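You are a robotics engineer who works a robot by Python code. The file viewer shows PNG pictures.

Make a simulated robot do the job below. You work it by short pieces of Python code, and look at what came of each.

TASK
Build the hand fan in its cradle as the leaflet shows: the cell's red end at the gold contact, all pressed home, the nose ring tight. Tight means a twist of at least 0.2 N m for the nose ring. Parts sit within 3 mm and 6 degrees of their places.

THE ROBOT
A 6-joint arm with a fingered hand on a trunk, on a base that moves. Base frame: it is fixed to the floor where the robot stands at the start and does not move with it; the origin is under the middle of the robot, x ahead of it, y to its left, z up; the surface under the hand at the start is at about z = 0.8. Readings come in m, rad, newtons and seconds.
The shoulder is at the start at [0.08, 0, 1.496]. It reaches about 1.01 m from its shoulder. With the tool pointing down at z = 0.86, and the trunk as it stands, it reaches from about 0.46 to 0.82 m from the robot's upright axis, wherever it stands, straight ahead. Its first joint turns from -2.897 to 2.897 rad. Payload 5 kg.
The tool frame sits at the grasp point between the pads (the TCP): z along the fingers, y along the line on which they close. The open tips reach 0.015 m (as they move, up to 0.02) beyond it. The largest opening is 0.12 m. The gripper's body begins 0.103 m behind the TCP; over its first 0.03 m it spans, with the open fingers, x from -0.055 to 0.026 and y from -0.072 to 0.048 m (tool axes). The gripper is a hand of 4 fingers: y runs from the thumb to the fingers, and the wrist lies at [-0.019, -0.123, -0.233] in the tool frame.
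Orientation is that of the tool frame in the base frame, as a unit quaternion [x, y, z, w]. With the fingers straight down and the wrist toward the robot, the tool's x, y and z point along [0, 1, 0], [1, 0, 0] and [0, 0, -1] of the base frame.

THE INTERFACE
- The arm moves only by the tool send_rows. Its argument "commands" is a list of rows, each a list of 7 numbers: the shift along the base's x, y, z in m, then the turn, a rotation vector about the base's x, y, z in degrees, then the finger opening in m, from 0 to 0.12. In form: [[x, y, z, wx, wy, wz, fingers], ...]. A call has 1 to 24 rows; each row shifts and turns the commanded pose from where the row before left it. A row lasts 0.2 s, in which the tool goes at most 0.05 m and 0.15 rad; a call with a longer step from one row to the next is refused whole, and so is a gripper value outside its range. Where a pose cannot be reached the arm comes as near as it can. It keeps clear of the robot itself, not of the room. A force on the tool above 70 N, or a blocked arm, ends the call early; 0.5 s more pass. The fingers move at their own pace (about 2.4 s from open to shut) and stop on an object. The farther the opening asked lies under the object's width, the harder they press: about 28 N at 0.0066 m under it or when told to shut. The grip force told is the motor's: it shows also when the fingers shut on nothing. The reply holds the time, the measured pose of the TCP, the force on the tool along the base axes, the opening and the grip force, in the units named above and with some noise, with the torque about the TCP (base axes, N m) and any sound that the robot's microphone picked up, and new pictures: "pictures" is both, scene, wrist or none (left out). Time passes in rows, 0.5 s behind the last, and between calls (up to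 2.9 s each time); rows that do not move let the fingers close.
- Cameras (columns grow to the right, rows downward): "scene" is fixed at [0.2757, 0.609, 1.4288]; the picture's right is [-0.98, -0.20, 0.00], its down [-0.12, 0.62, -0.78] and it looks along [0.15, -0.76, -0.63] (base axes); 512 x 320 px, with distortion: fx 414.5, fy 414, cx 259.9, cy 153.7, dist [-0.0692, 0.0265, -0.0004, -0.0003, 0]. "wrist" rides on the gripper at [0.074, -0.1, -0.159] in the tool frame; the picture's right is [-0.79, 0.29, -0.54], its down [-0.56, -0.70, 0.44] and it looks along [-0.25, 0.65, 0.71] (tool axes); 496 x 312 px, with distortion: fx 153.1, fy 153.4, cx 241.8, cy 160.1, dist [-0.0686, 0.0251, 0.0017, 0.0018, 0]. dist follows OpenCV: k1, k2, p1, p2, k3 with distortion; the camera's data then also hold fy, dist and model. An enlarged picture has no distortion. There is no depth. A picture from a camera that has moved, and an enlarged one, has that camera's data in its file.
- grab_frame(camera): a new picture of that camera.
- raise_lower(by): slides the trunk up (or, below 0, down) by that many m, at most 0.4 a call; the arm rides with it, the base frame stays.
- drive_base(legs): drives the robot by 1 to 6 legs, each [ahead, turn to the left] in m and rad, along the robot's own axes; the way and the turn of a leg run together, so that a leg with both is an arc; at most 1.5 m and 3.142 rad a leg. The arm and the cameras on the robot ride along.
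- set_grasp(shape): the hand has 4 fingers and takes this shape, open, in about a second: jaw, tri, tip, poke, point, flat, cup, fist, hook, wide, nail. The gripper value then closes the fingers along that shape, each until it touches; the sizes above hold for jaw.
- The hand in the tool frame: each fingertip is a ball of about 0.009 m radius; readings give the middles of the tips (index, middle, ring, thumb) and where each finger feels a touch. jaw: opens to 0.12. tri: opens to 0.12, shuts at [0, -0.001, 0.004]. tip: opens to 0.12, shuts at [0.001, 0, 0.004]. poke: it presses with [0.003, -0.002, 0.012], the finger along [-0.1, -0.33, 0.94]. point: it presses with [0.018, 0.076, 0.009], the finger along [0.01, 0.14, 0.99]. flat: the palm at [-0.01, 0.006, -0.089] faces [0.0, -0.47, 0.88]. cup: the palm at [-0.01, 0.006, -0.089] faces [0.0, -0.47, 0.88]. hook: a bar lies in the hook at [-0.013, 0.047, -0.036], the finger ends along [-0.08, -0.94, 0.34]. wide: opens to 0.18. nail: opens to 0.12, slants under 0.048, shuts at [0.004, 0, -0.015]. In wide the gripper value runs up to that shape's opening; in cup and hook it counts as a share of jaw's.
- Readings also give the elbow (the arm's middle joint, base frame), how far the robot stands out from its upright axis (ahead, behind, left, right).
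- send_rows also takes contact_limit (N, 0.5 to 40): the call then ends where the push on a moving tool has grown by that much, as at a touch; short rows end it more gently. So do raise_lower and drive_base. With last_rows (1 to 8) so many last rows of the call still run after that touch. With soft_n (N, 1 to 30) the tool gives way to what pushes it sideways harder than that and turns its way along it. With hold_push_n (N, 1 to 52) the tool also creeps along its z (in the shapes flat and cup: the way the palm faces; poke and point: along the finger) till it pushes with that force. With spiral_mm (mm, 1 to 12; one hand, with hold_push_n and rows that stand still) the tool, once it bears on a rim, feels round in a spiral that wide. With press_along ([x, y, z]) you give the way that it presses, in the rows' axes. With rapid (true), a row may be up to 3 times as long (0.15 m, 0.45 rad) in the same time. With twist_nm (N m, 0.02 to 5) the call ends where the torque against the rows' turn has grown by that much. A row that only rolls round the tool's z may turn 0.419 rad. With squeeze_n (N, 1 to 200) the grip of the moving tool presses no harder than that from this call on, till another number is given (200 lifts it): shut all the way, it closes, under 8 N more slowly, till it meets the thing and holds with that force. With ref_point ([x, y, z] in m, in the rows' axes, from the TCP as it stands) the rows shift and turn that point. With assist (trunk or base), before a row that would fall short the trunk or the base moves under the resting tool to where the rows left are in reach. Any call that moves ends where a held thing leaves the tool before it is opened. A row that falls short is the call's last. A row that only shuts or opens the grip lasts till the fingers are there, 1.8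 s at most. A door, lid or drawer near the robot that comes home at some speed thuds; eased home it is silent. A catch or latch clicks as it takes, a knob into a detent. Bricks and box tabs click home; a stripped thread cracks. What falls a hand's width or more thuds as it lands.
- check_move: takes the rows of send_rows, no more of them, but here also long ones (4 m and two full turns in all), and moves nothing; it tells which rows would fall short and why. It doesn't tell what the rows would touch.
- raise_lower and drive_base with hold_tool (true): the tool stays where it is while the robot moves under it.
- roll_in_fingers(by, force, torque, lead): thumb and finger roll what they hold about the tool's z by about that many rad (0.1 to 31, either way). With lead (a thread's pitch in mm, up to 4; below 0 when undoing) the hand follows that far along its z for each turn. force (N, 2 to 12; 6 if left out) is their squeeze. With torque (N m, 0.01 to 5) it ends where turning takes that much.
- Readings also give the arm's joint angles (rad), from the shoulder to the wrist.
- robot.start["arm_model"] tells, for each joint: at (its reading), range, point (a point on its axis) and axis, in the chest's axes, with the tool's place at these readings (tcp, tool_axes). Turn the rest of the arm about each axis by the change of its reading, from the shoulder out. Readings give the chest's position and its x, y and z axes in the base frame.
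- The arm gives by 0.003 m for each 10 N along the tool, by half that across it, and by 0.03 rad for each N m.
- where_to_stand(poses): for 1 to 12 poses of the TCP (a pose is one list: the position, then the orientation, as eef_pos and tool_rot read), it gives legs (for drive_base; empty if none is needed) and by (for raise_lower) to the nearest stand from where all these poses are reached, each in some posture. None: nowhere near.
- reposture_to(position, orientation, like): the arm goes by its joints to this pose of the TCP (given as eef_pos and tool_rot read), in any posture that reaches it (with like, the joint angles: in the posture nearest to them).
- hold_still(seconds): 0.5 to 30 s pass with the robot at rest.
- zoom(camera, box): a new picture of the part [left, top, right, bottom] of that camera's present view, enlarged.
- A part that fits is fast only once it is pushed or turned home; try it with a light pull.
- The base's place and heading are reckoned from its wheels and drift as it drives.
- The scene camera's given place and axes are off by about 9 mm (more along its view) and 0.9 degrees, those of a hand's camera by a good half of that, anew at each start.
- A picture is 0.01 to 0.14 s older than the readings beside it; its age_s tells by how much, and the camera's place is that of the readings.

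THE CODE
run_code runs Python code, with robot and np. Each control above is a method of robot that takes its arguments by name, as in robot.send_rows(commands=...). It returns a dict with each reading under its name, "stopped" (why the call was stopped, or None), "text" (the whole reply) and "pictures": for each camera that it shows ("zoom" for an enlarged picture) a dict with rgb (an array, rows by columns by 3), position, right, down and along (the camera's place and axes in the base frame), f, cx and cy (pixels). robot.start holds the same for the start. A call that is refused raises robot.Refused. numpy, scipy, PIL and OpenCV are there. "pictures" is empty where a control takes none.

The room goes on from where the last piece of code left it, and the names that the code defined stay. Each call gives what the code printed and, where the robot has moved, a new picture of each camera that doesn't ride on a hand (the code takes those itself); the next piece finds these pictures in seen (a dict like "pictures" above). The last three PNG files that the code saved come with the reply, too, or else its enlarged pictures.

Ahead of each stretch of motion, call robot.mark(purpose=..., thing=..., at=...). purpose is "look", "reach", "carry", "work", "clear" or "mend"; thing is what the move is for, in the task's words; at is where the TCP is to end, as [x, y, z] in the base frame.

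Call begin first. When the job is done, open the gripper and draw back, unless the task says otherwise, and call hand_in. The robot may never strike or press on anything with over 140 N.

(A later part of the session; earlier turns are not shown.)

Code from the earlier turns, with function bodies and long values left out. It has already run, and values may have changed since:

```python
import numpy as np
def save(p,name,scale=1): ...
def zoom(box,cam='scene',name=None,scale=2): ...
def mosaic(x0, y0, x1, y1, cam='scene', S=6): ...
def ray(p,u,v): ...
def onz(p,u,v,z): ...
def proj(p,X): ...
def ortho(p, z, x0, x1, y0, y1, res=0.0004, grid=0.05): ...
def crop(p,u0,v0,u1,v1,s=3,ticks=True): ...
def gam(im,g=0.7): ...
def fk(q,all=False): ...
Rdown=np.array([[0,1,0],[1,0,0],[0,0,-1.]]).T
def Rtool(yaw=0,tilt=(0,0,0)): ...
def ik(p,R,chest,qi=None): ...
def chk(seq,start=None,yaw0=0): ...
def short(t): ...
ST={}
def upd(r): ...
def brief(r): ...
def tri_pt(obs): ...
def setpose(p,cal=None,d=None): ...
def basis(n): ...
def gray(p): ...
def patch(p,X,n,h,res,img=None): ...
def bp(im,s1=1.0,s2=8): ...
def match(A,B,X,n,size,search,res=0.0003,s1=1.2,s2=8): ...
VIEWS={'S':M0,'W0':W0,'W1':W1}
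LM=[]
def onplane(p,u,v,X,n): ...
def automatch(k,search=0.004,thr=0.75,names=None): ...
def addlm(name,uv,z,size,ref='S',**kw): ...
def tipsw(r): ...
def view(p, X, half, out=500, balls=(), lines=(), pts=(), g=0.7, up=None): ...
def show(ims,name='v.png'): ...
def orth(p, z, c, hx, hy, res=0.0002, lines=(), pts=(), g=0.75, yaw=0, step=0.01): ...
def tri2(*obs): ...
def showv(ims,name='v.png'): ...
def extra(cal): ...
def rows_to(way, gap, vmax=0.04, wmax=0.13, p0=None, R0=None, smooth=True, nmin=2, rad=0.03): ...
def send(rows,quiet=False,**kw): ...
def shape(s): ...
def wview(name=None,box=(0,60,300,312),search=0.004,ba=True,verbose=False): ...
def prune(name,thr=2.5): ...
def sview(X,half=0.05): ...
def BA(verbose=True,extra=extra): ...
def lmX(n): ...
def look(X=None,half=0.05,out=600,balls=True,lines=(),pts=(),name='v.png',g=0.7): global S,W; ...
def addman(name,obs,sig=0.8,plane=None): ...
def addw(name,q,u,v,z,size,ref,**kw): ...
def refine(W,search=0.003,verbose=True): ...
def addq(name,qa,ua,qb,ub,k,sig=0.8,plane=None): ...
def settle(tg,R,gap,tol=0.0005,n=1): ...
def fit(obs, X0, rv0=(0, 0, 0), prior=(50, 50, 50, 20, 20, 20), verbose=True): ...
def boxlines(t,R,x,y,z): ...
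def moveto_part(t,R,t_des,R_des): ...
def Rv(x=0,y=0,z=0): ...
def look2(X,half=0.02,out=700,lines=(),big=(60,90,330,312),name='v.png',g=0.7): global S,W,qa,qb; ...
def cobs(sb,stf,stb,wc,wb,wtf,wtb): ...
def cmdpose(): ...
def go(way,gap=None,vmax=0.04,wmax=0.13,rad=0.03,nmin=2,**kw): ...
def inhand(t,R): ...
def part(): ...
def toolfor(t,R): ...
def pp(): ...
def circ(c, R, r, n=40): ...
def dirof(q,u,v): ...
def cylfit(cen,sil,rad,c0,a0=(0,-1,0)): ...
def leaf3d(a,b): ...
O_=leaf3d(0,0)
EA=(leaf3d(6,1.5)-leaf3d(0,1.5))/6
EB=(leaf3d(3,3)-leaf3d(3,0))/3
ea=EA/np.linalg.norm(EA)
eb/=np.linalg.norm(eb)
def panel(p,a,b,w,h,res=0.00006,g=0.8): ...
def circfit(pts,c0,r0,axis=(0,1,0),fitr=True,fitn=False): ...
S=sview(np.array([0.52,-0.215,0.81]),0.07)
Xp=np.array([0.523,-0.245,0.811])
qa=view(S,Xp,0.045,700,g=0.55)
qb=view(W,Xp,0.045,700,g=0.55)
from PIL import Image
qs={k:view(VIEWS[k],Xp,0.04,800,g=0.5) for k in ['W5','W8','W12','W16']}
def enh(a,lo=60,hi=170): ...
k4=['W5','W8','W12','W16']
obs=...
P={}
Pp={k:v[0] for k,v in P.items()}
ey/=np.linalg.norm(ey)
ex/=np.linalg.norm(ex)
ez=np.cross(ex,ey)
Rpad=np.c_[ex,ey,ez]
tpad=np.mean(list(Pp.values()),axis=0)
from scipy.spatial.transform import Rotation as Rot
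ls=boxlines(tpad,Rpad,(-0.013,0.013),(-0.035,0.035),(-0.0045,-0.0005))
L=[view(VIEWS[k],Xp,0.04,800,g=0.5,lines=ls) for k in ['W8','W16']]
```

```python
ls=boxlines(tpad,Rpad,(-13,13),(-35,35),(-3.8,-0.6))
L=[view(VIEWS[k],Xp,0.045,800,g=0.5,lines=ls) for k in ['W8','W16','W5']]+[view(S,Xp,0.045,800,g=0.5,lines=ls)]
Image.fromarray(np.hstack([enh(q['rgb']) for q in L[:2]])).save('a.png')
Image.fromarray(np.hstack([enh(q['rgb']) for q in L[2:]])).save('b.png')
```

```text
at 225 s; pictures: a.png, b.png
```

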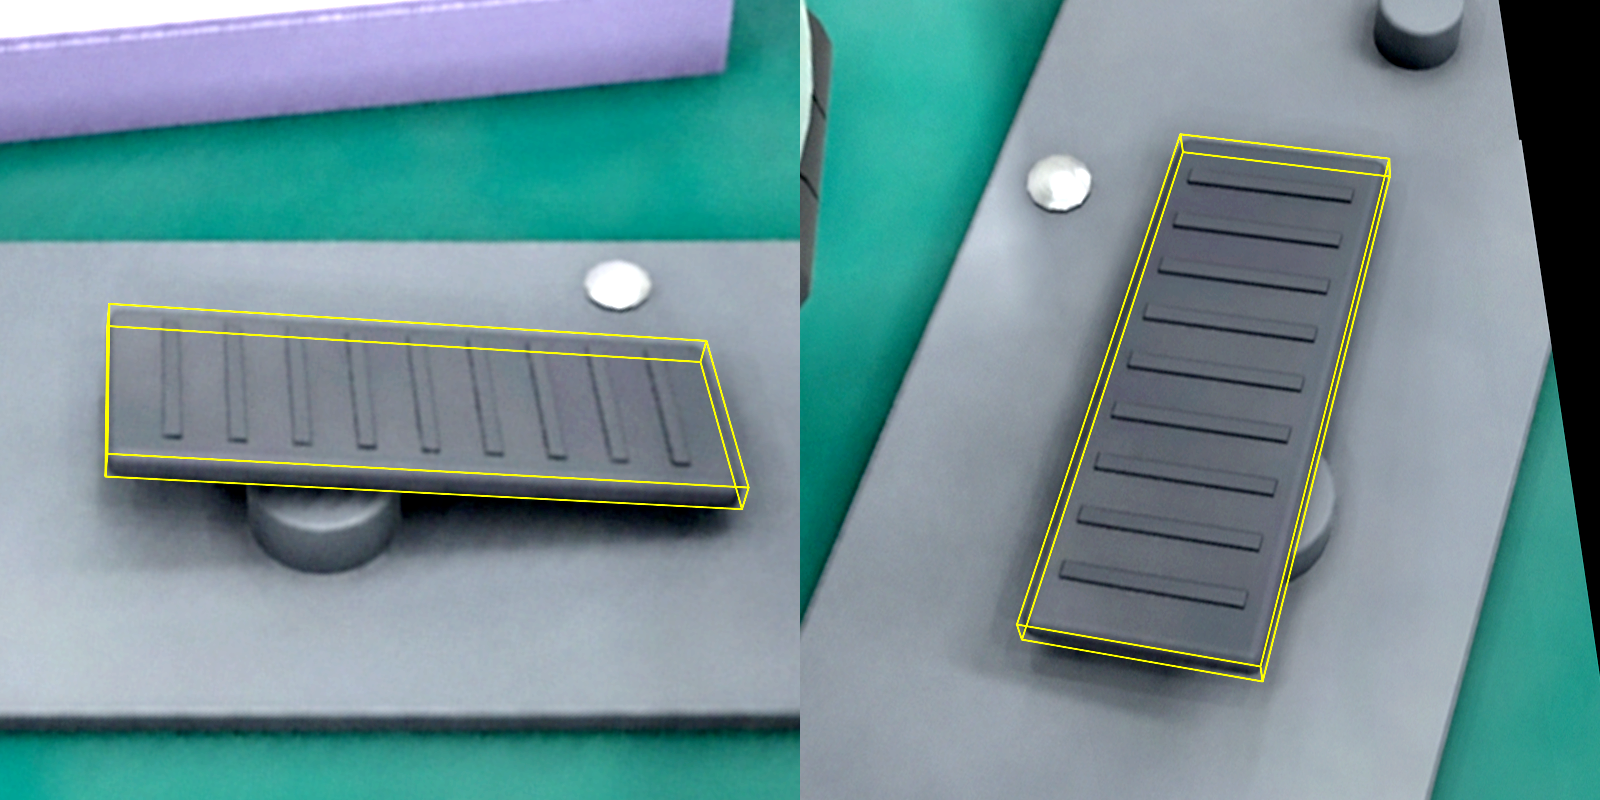

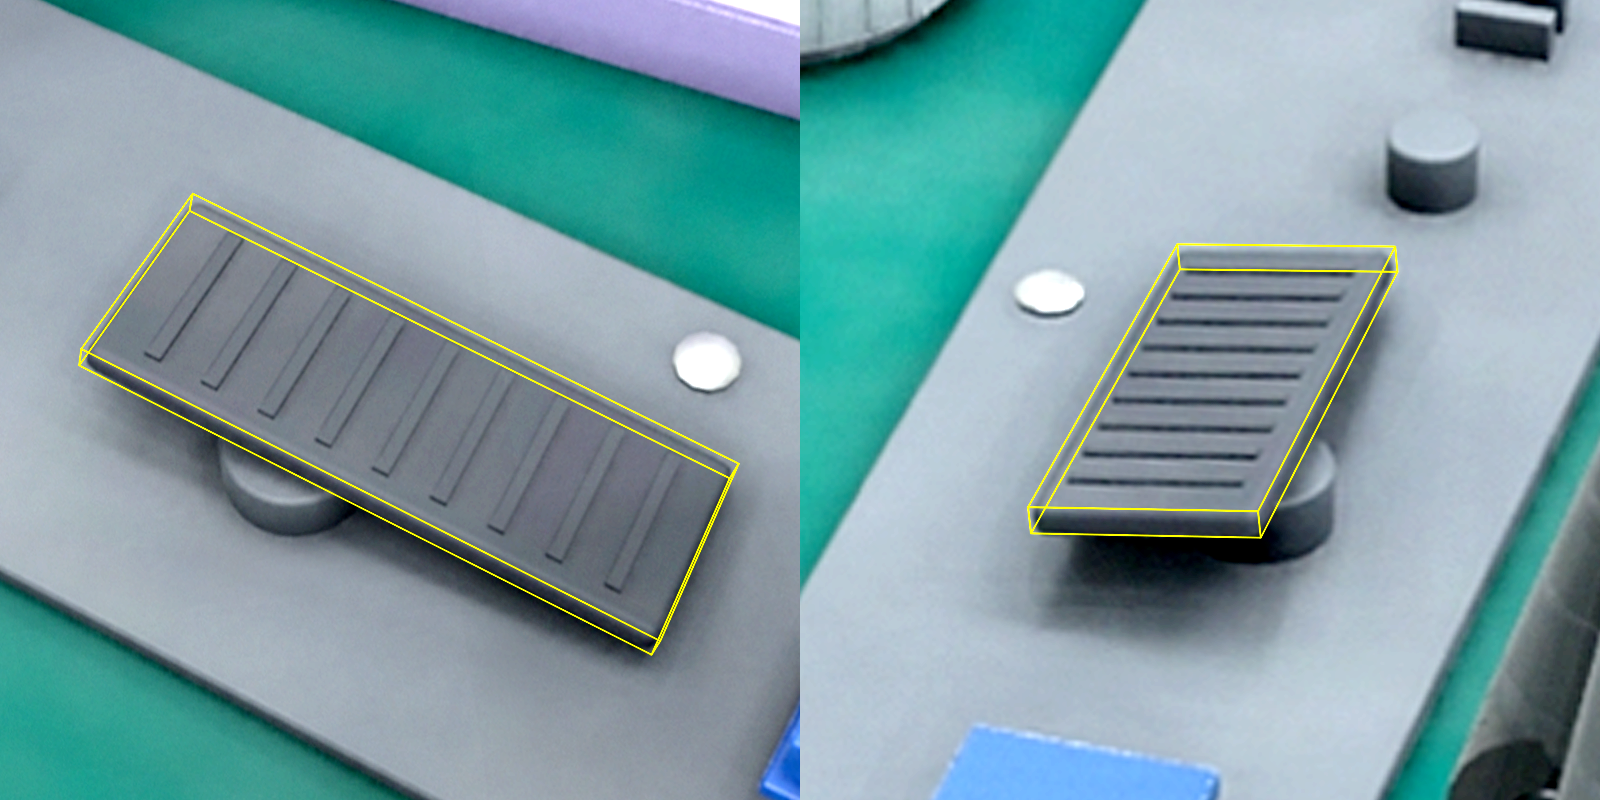

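```python
print(np.linalg.norm(EA),np.linalg.norm(EB),O_)
best={}
for k,v in VIEWS.items():
    c=O_+3*EA+1.5*EB; d=c-np.array(v['position']); n=np.cross(ea,eb)
    uv=proj(v,c[None])[0]; h,w=v['rgb'].shape[:2]
    print(k,round(float(np.linalg.norm(d)),3),round(abs(float(d@n))/float(np.linalg.norm(d)),2),np.round(uv),w,h)
```

```text
0.06693705059267713 0.08674227341469282 [0.8039 0.1386 1.0366]
S 0.94 0.7 [638. 662.] 2465 1850
W0 0.299 0.8 [1398.  853.] 2423 1585
W1 0.354 0.92 [1498.  633.] 2423 1585
W2 0.356 0.7 [2256.  766.] 1948 1585
W3 0.309 0.74 [2345.  558.] 1948 1585
W4 0.46 0.9 [1939.  -65.] 2423 1585
W5 0.416 0.79 [ 892. -729.] 2423 1585
W6 0.46 0.94 [1717. -144.] 2423 1585
W7 0.457 0.93 [1814.  -51.] 2423 1585
W8 0.453 0.88 [1275. -498.] 2423 1585
W9 0.463 0.94 [1781.  -79.] 2423 1585
W10 0.343 0.94 [1812.  137.] 2423 1585
W11 0.47 0.91 [1940.   66.] 2423 1585
W12 0.378 0.87 [1190. -465.] 2423 1585
W13 0.459 0.94 [1704. -176.] 2423 1585
W14 0.323 0.95 [1646. -113.] 2423 1585
W15 0.464 0.9 [1969.   32.] 2423 1585
W16 0.279 0.94 [1449.  -63.] 2883 1585
W17 0.462 0.94 [1809.  -36.] 2883 1585
at 225 s; pictures: none, as the robot has not moved
```

```python
v=VIEWS['W0']
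im=panel(v,0,0,7*0.067,3*0.0867,res=0.00028)
Image.fromarray(im.astype(np.uint8)).save('a.png')
im=panel(VIEWS['W16'],3.8,2,3.2*0.067,1*0.0867,res=0.00012)
Image.fromarray(im.astype(np.uint8)).save('b.png')
```

```text
at 225 s; pictures: a.png, b.png
```

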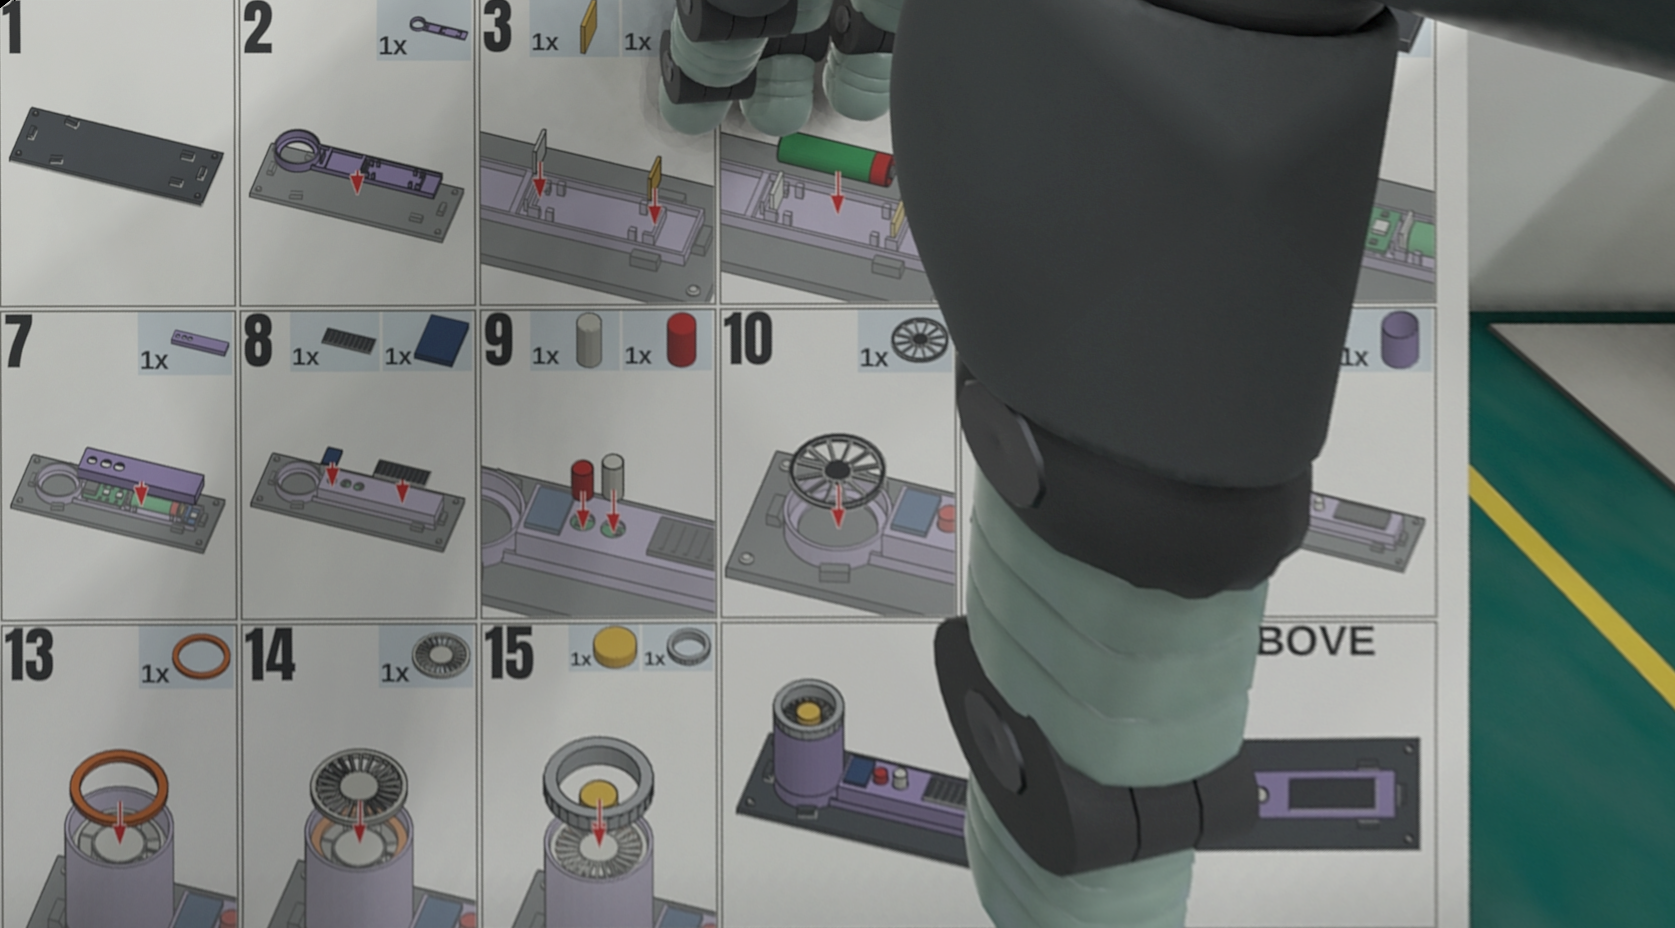

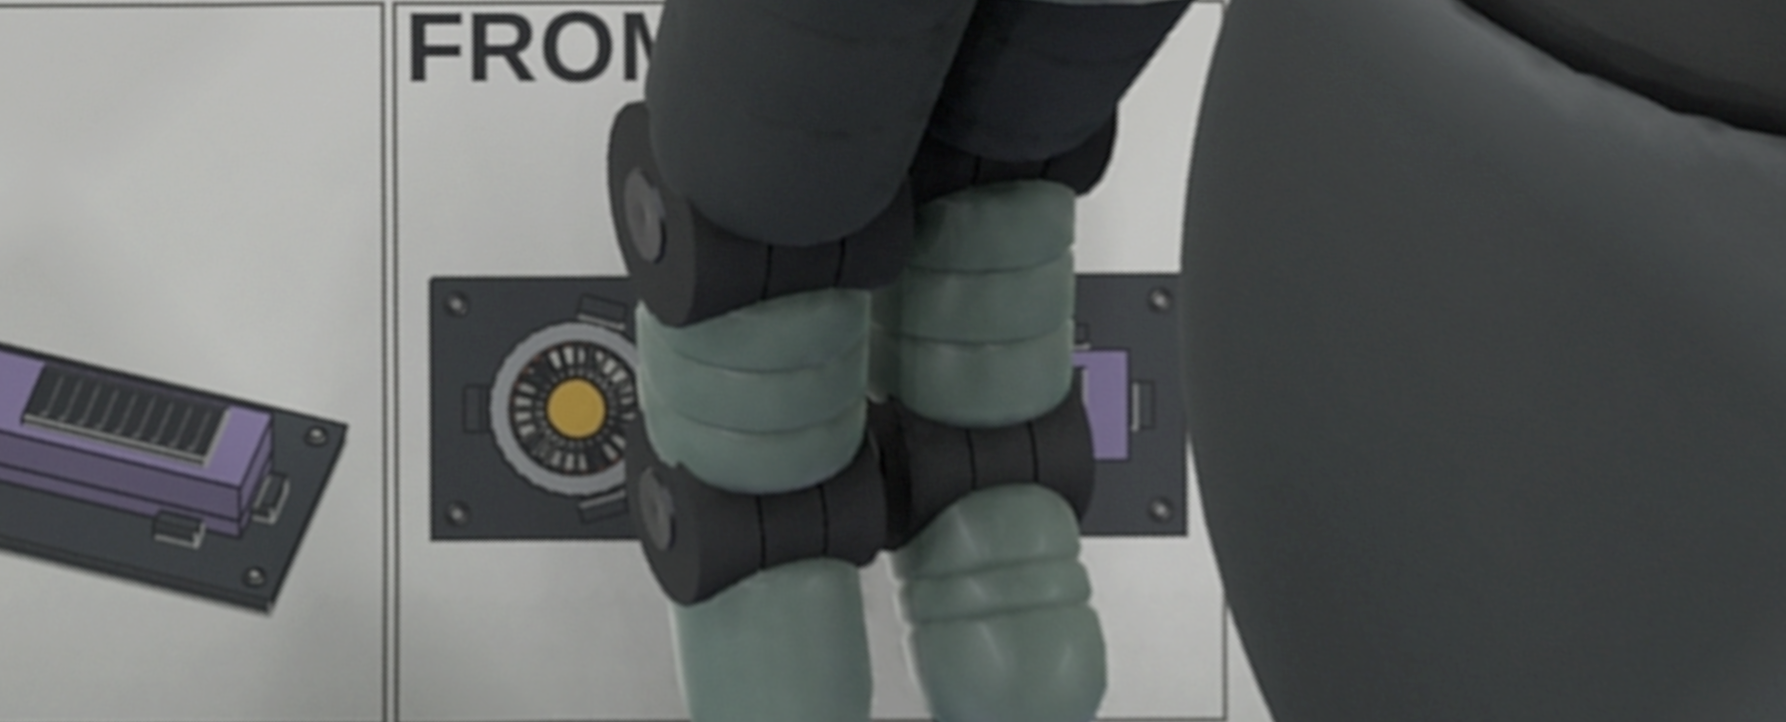

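```python
ims=[]
for k in ['W1','W10','W14','W13','W17','W6']:
    ims.append(panel(VIEWS[k],4.5,2.3,1.5*0.067,0.5*0.0867,res=0.00013))
Image.fromarray(np.vstack([np.hstack(ims[0:2]),np.hstack(ims[2:4]),np.hstack(ims[4:6])]).astype(np.uint8)).save('a.png')
```

```text
at 225 s; pictures: a.png
```

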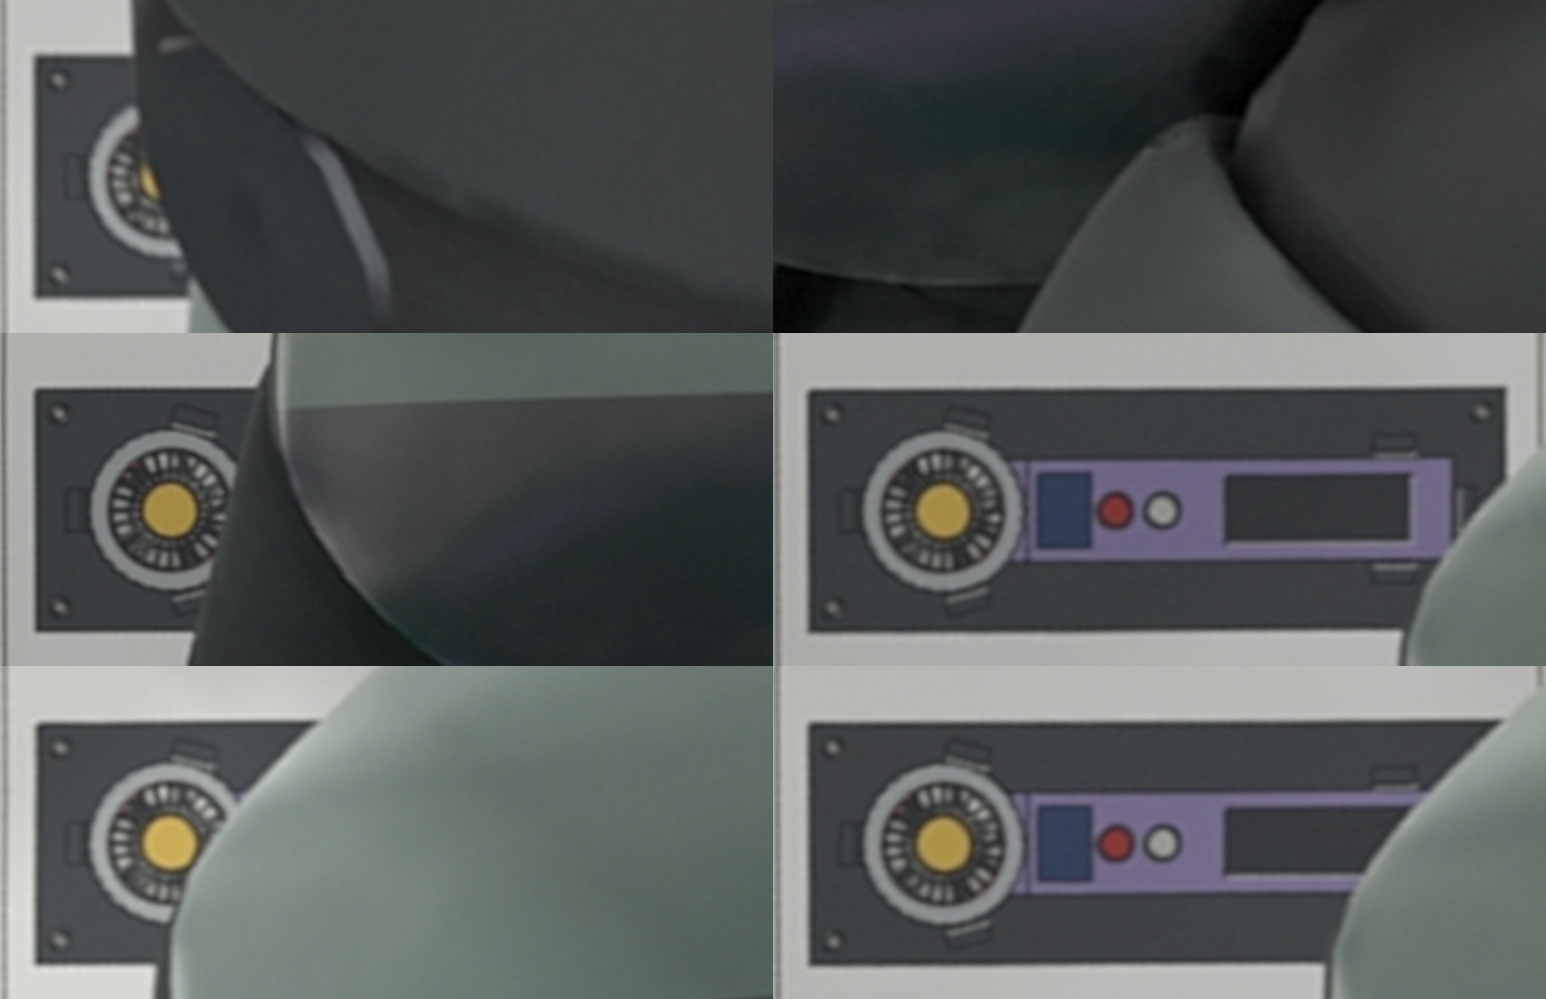

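```python
im=panel(VIEWS['W13'],4.5,2.3,1.5*0.067,0.5*0.0867,res=0.00006)
Image.fromarray(im.astype(np.uint8)).save('a.png')
row=im[375:395].astype(float).mean(0)
row2=im[325:335].astype(float).mean(0)
from scipy.signal import find_peaks
for nm,rw in (('mid',row),('up',row2)):
    gsum=rw.sum(1); d=np.gradient(gsum)
    pk,_=find_peaks(np.abs(d),height=4,distance=5)
    print(nm,[(int(p),int(np.sign(d[p]))) for p in pk])
col=im[:,1150:1200].astype(float).mean(1).sum(1); d=np.gradient(col); pk,_=find_peaks(np.abs(d),height=4,distance=4);print([(int(p),int(np.sign(d[p]))) for p in pk])
col=im[:,610:650].astype(float).mean(1).sum(1); d=np.gradient(col); pk,_=find_peaks(np.abs(d),height=4,distance=4);print([(int(p),int(np.sign(d[p]))) for p in pk])
```

```text
mid [(2, -1), (14, 1), (75, -1), (194, 1), (233, -1), (245, 1), (275, -1), (288, 1), (298, -1), (312, 1), (423, -1), (437, 1), (450, -1), (487, -1), (501, 1), (539, -1), (553, 1), (569, -1), (688, 1), (702, -1), (715, 1), (768, -1), (780, 1), (800, -1), (815, 1), (870, -1), (885, 1), (977, -1), (1377, 1), (1468, -1), (1481, 1), (1494, -1), (1527, 1)]
up [(2, -1), (14, 1), (74, -1), (91, 1), (205, 1), (245, -1), (339, 1), (344, 1), (384, -1), (409, 1), (424, -1), (440, 1), (454, -1), (461, -1), (468, -1), (473, -1), (491, 1), (524, -1), (554, 1), (569, -1), (691, 1), (976, -1), (1377, 1), (1469, -1), (1579, 1), (1584, 1)]
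[(118, -1), (133, 1), (274, 1), (303, -1), (449, 1), (487, -1), (643, 1)]
[(120, -1), (134, 1), (276, 1), (300, -1), (468, 1), (491, -1), (634, -1), (648, 1)]
at 225 s; pictures: a.png
```

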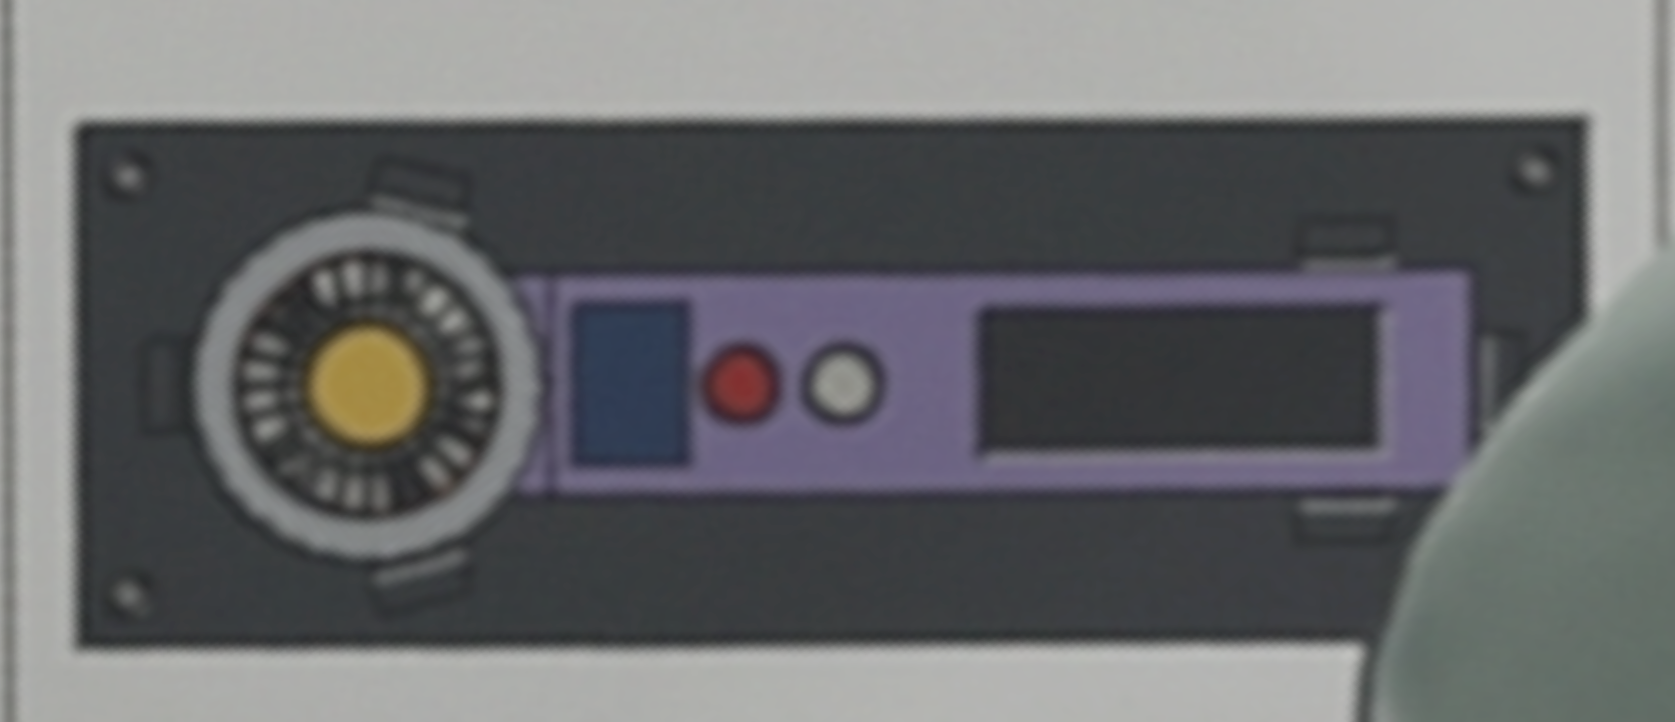

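```python
robot.mark(purpose='clear',thing='cover',at=[0.43,-0.15,0.885])
r=send([[0,0,0,0,0,0,0.05]],squeeze_n=5)
r=go([np.array([0.3885,-0.1062,0.868]),np.array([0.44,-0.16,0.885])],gap=0.06)
robot.mark(purpose='reach',thing='grip pad',at=[0.522,-0.252,0.83])
shape('nail')
Rg=Rpad@Rdown
cp=tpad+Rpad@np.array([0,0,-0.0036])   # underside centre
def tcp_for_nails(c,R,up=0.0): return c-R@np.array([0.004,0,-0.004])-R[:,2]*up
ph=tcp_for_nails(cp,Rg,0.016)
print(ph)
r=go([np.array([0.51,-0.245,0.86]),(ph,Rg)],gap=0.038,nmin=10)
r=send([[0,0,0,0,0,0,0.038]]*2)
print(r['fingertips'])
look2(cp+np.array([0,0,0.012]),half=0.04)
```

```text
t 226.8 p [0.3883, -0.1063, 0.8334] rv [0.81 0.   0.81] F [-0.5, 0.1, 0.0] T [-0.01, 0.01, 0.0] gap 0.0491 gf 0.1 STOP: None
   | mean force: [-0.24, 0.08, 0.38]
   | joints allow a turn about the tool's z of: [2.443, -2.094]
t 227.9 p [0.4397, -0.1599, 0.8827] rv [0.89 0.08 0.97] F [-0.3, 0.1, -0.2] T [-0.01, 0.01, -0.02] gap 0.0578 gf 0.1 STOP: None
   | joints allow a turn about the tool's z of: [2.269, -1.92]
nail [[0.0003, 0.068, 0.0033], [-0.0122, -0.0046, -0.0518], [-0.0332, -0.0077, -0.0656], [0.0007, -0.0687, 0.0025]] 0.1089 [0.4412, -0.1621, 0.8819]
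[ 0.5235 -0.2528  0.8214]
t 231.5 p [0.5222, -0.2508, 0.8232] rv [8.36 7.88 3.9 ] F [0.5, 0.5, 0.2] T [0.01, 0.0, 0.02] gap 0.038 gf 0.0 STOP: None
   | joints allow a turn about the tool's z of: [1.92, -0.349]
t 232.0 p [0.5223, -0.2508, 0.8234] rv [8.36 7.88 3.9 ] F [-0.2, 1.1, -0.5] T [0.03, 0.0, 0.04] gap 0.0385 gf 0.0 STOP: None
   | mean force: [-0.06, -0.12, 0.13]
   | joints allow a turn about the tool's z of: [1.92, -0.349]
[[0.0029, 0.0287, -0.0152], [-0.0111, -0.0041, -0.0546], [-0.0332, -0.0077, -0.0656], [0.0029, -0.0305, -0.0162]]
refine 6 d [ 0.65 -0.31 -1.05  7.39 -2.7   5.32] err med 1.30 max 1.92 ['stripC', 'stripD', 'crA', 'mat14', 'mat16']
at 232 s; pictures: scene, v.png
```

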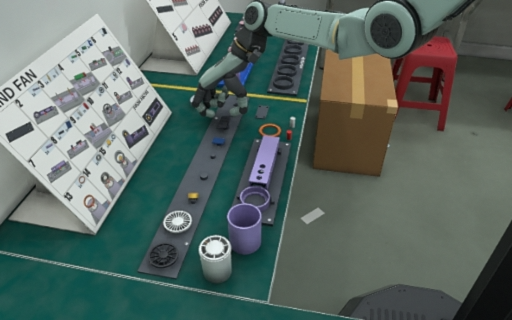

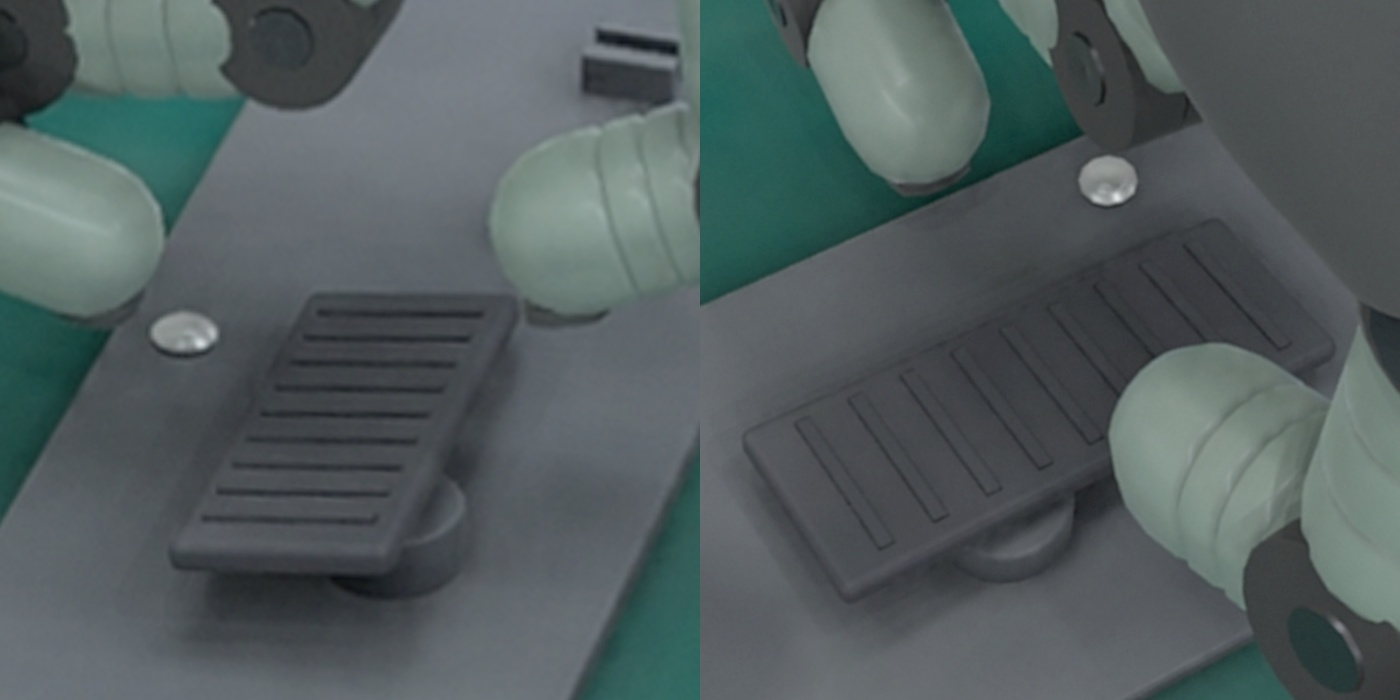

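```python
W=wview('W18',box=(0,40,400,312),search=0.006)
S=sview(cp+np.array([0,0,0.01]),0.05)
r=ST['r'];Rm=Rot.from_quat(r['tool_rot']).as_matrix();pm=np.array(r['eef_pos'])
ti=pm+Rm@np.array(r['fingertips'][0]);tt=pm+Rm@np.array(r['fingertips'][3])
q1=view(S,ti,0.018,600);q2=view(S,tt,0.018,600);q3=view(W,ti,0.018,600);q4=view(W,tt,0.018,600)
Image.fromarray(np.vstack([np.hstack([q1['rgb'],q2['rgb']]),np.hstack([q3['rgb'],q4['rgb']])]).astype(np.uint8)).save('a.png')
ls=boxlines(tpad,Rpad,(-13,13),(-35,35),(-3.8,-0.6))
Image.fromarray(np.hstack([view(p,cp+np.array([0,0,0.006]),0.04,700,lines=ls)['rgb'] for p in (S,W)]).astype(np.uint8)).save('b.png')
```

```text
W18 matches 18 d [ 0.31 -0.42 -0.33  0.81 -0.58  1.72] he [ 5.44 -0.39  5.7   8.79  3.96 -0.79  1.4 ]
at 232 s; pictures: a.png, b.png
```

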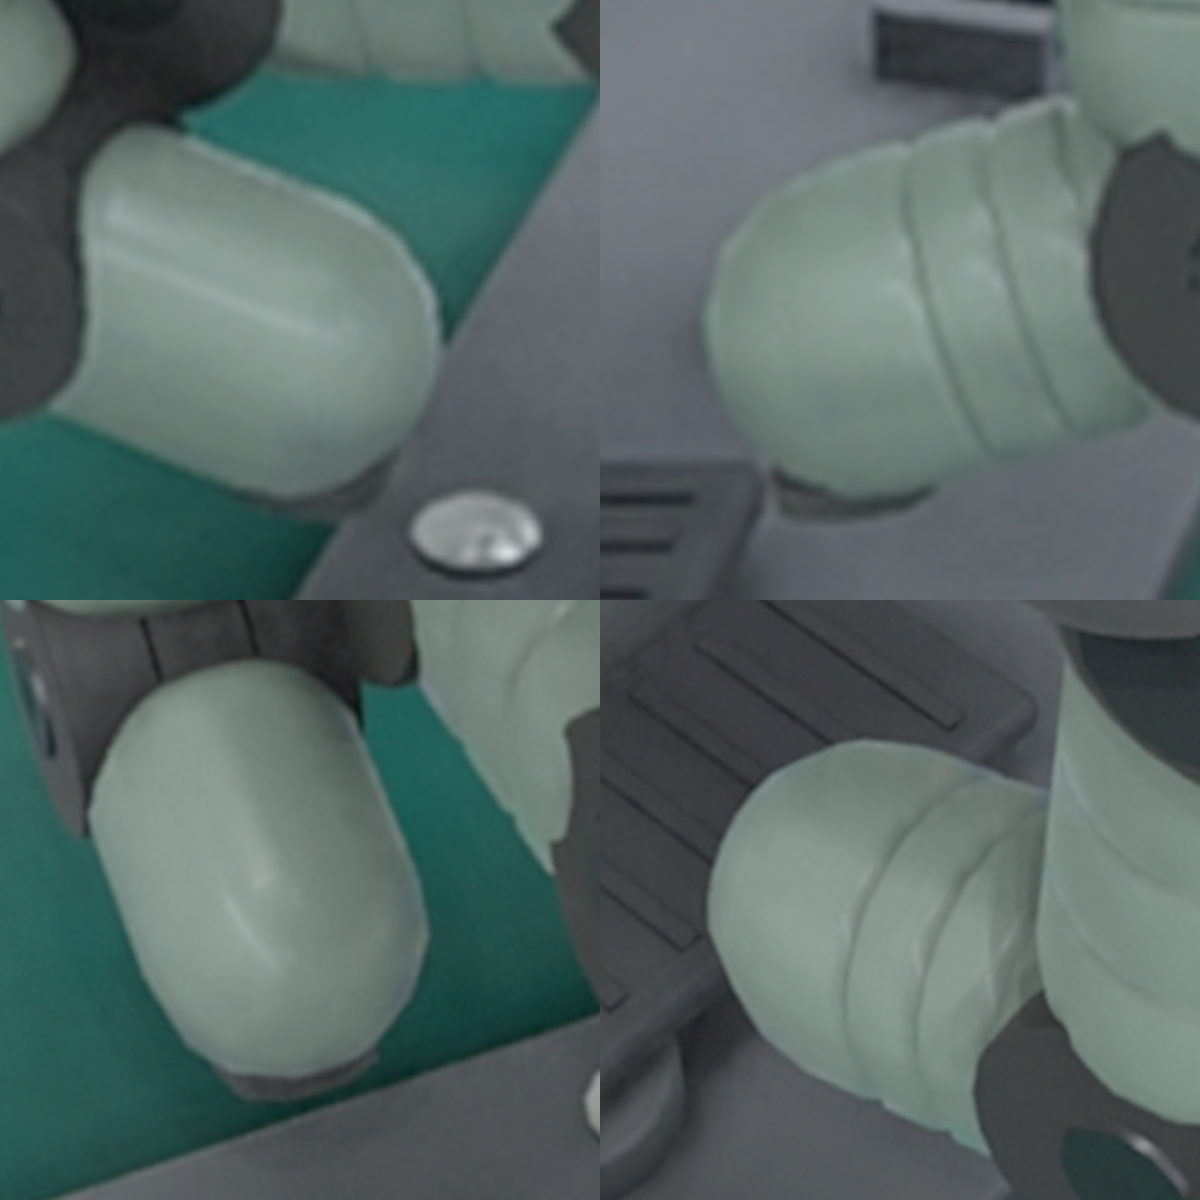

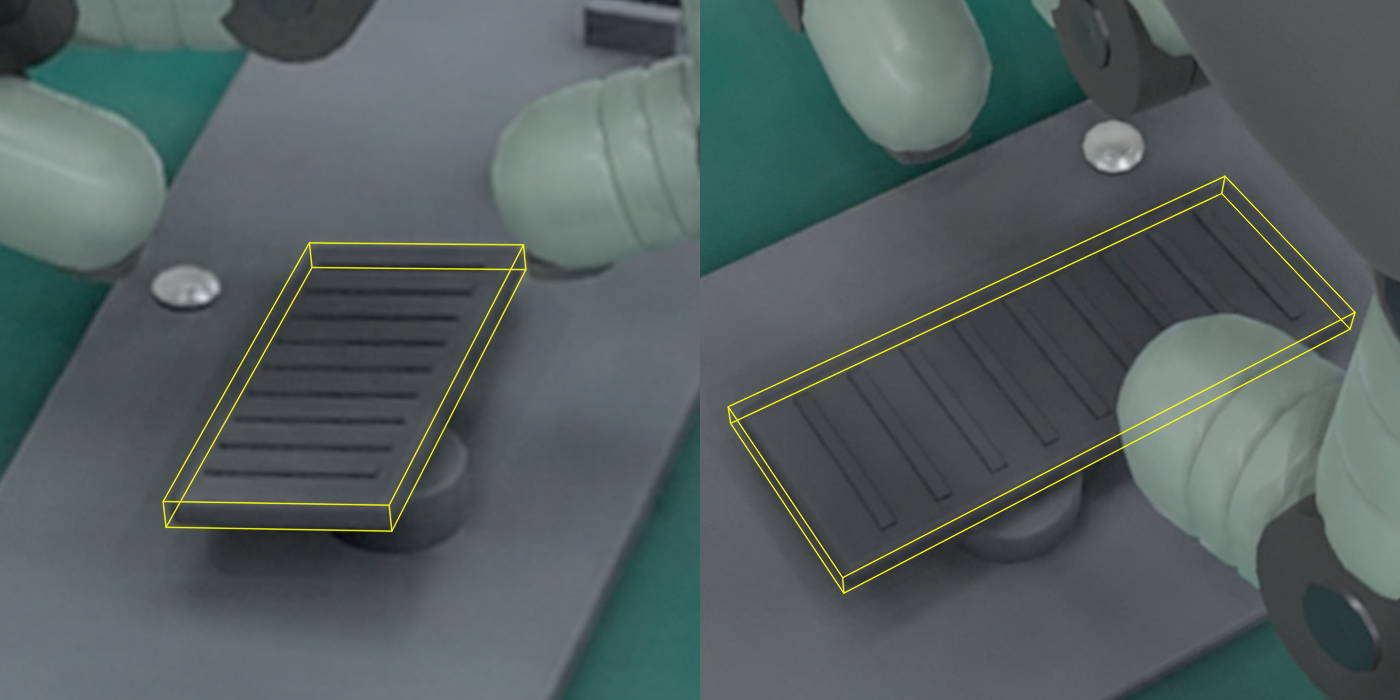

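```python
def inpad(X): return np.round(Rpad.T@(X-tpad)*1000,1)
bi=tri2((q1,298,345),(q3,290,335)); bt=tri2((q2,272,328),(q4,268,300)); ni=tri2((q1,352,512),(q3,240,490))
print(bi,bt,ni)
print('idx',inpad(bi[0]),'told',inpad(ti));print('thumb',inpad(bt[0]),'told',inpad(tt));print('nail',inpad(ni[0]))
def rayplane(q,u,v,p0,n):
    d=np.array(q['along'])+np.array(q['right'])*(u-q['cx'])/q['f']+np.array(q['down'])*(v-q['cy'])/q['f']
    o=np.array(q['position']); return o+d*((p0-o)@n)/(d@n)
for yy in (0.004,0.0055):
    print(inpad(rayplane(q2,178,514,bt[0]+Rpad[:,1]*yy,Rpad[:,1])), inpad(rayplane(q1,352,512,bi[0]+Rpad[:,1]*yy,Rpad[:,1])))
```

```text
(array([ 0.5525, -0.2471,  0.8322]), np.float64(0.08)) (array([ 0.496 , -0.2517,  0.8421]), np.float64(0.2)) (array([ 0.5474, -0.2418,  0.8248]), np.float64(0.18))
idx [27.7  1.4 22.2] told [27.5  1.1 25.1]
thumb [-29.8   2.   24.6] told [-31.7   1.5  26.1]
nail [24.1  5.8 13.5]
[-23.9   6.   14.1] [24.1  5.4 13.2]
[-24.3   7.5  14.8] [23.7  6.9 13.9]
at 232 s; pictures: none, as the robot has not moved
```

```python
Xa=tpad+Rpad@np.array([-0.002,0.033,-0.005]);Xb=tpad+Rpad@np.array([-0.008,-0.030,-0.005])
ims=[view(S,Xa,0.02,500,g=0.5),view(VIEWS['W16'],Xa,0.02,500,g=0.5),view(VIEWS['W1'],Xa,0.02,500,g=0.5),view(VIEWS['W8'],Xb,0.02,500,g=0.5),view(VIEWS['W13'],Xb,0.02,500,g=0.5),view(VIEWS['W13'],Xa,0.02,500,g=0.5)]
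Image.fromarray(np.vstack([np.hstack([enh(q['rgb'],40,150) for q in ims[:3]]),np.hstack([enh(q['rgb'],40,150) for q in ims[3:]])])).save('a.png')
Xw=np.array([0.515,-0.168,0.811])
ims=[view(p,Xw,0.025,500,g=0.6) for p in (S,W,VIEWS['W16'],VIEWS['W13'],VIEWS['W14'],VIEWS['W8'])]
Image.fromarray(np.vstack([np.hstack([q['rgb'] for q in ims[:3]]),np.hstack([q['rgb'] for q in ims[3:]])]).astype(np.uint8)).save('b.png')
```

```text
at 232 s; pictures: a.png, b.png
```

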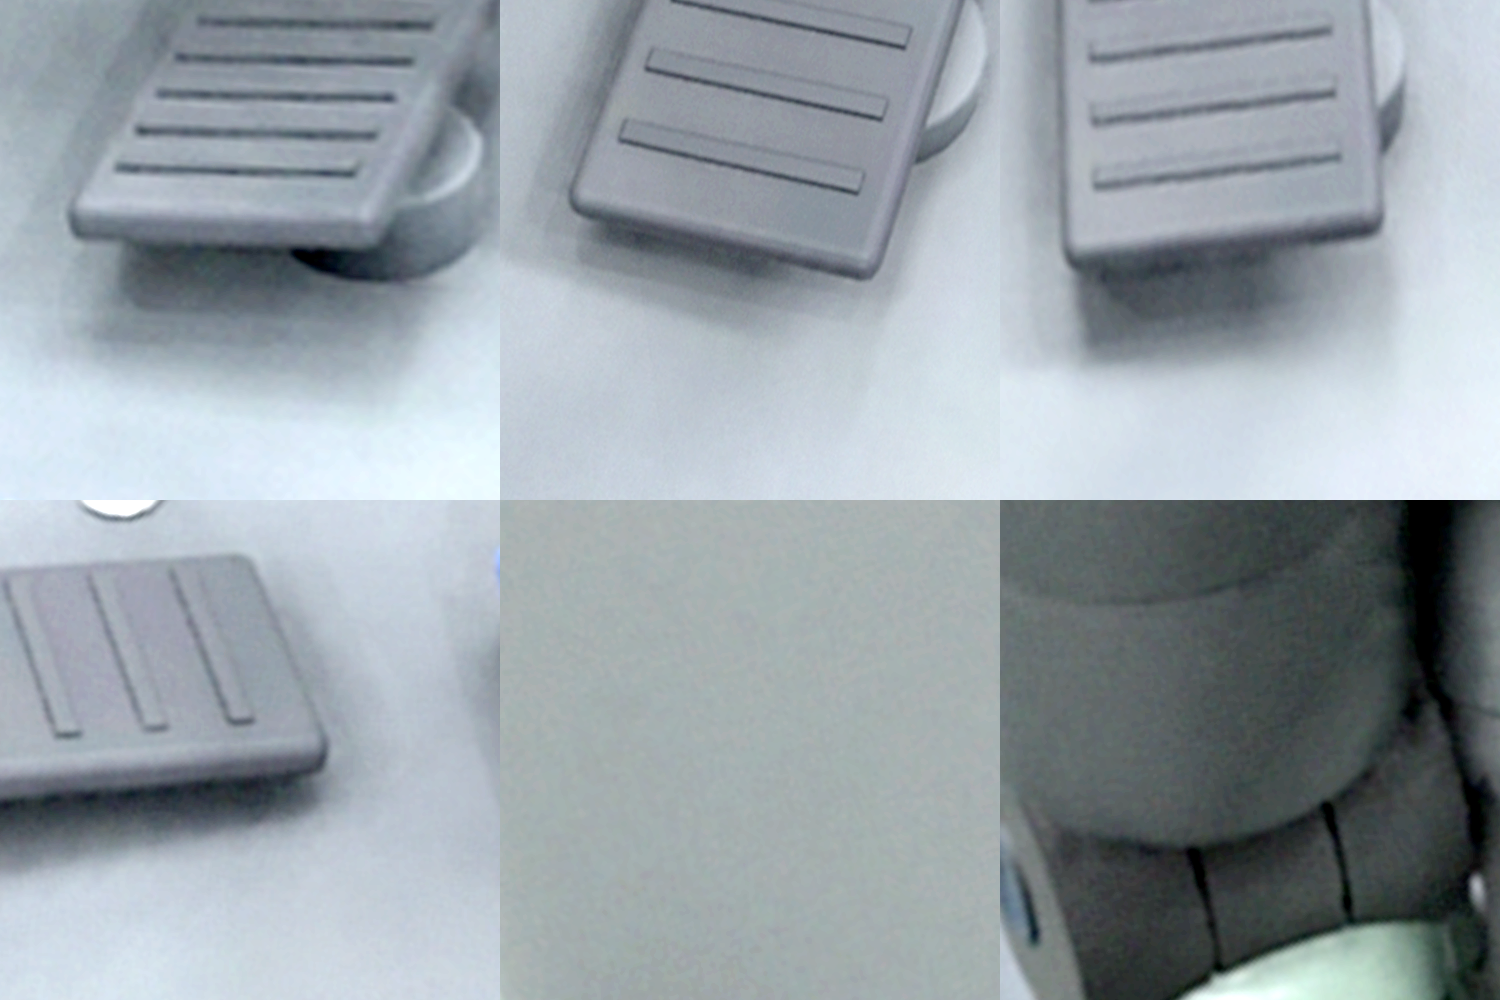

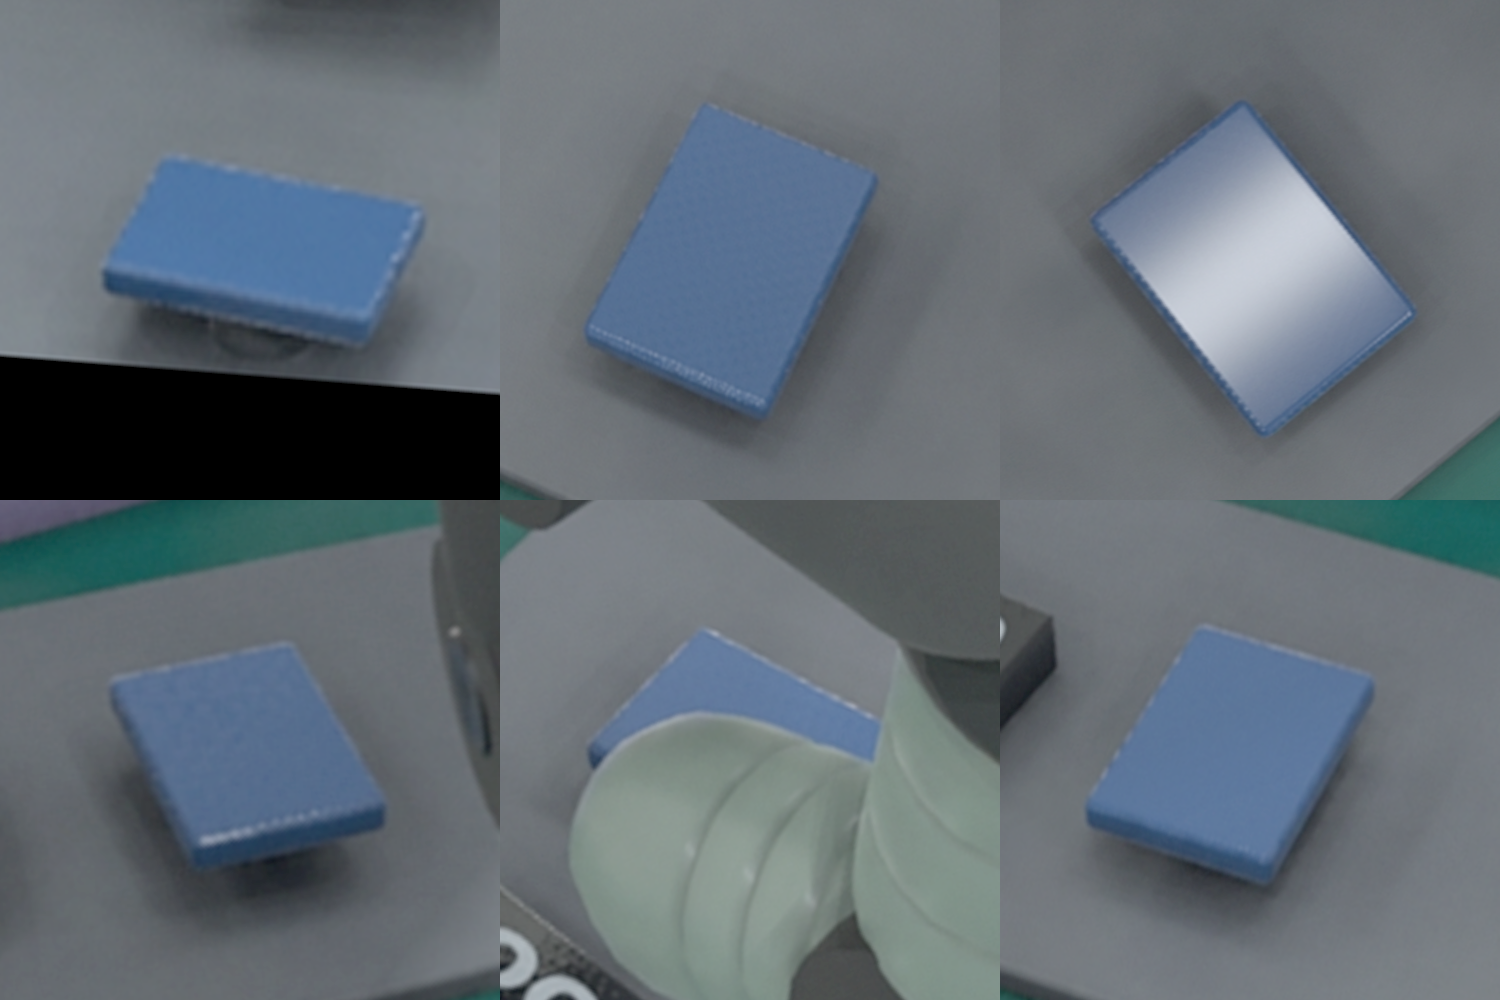

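```python
for l in LM:
    pass
def gone(*names):
    it=LM.items() if isinstance(LM,dict) else [(l.get('name'),l) for l in LM]
    for n,l in it:
        if n in names: l['gone']=True; print('gone',n)
d=Rpad@np.array([0,-0.0012,-0.0160])
n=4
r=send([[*(d/n),0,0,0,0.033]]*n+[[0,0,0,0,0,0,0.033]]*2,contact_limit=2)
def lookn(X=None,half=0.035,out=750,lines=(),g=0.7,doref=True):
    global S,W,qa,qb
    r=ST['r'];Rm=Rot.from_quat(r['tool_rot']).as_matrix();pm=np.array(r['eef_pos'])
    if X is None: X=pm+Rm@np.array([0.003,0,-0.008])
    S=sview(X,half*1.2); W=wview(None,box=(0,60,360,312))
    if doref: refine(W)
    qa=view(S,X,half,out,lines=lines,g=g);qb=view(W,X,half,out,lines=lines,g=g)
    Image.fromarray(np.hstack([qa['rgb'],qb['rgb']]).astype(np.uint8)).save('v.png')
lookn(g=0.6)
print(r['fingertips'])
```

```text
t 233.4 p [0.5206, -0.25, 0.8074] rv [8.36 7.88 3.9 ] F [0.3, 0.0, 1.2] T [0.0, 0.0, 0.02] gap 0.0323 gf 0.1 STOP: None
   | mean force: [0.06, 0.31, -0.05]
   | joints allow a turn about the tool's z of: [1.745, -0.349]
refine 10 d [ 0.78  0.59 -0.6   3.51 -4.97  2.89] err med 0.74 max 1.98 ['stripD', 'crA', 'mat5', 'mat7', 'mat9', 'mat16']
[[0.0028, 0.0265, -0.0152], [-0.0111, -0.0041, -0.0558], [-0.0336, -0.0081, -0.0667], [0.0032, -0.0275, -0.0159]]
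at 233 s; pictures: scene, v.png
```

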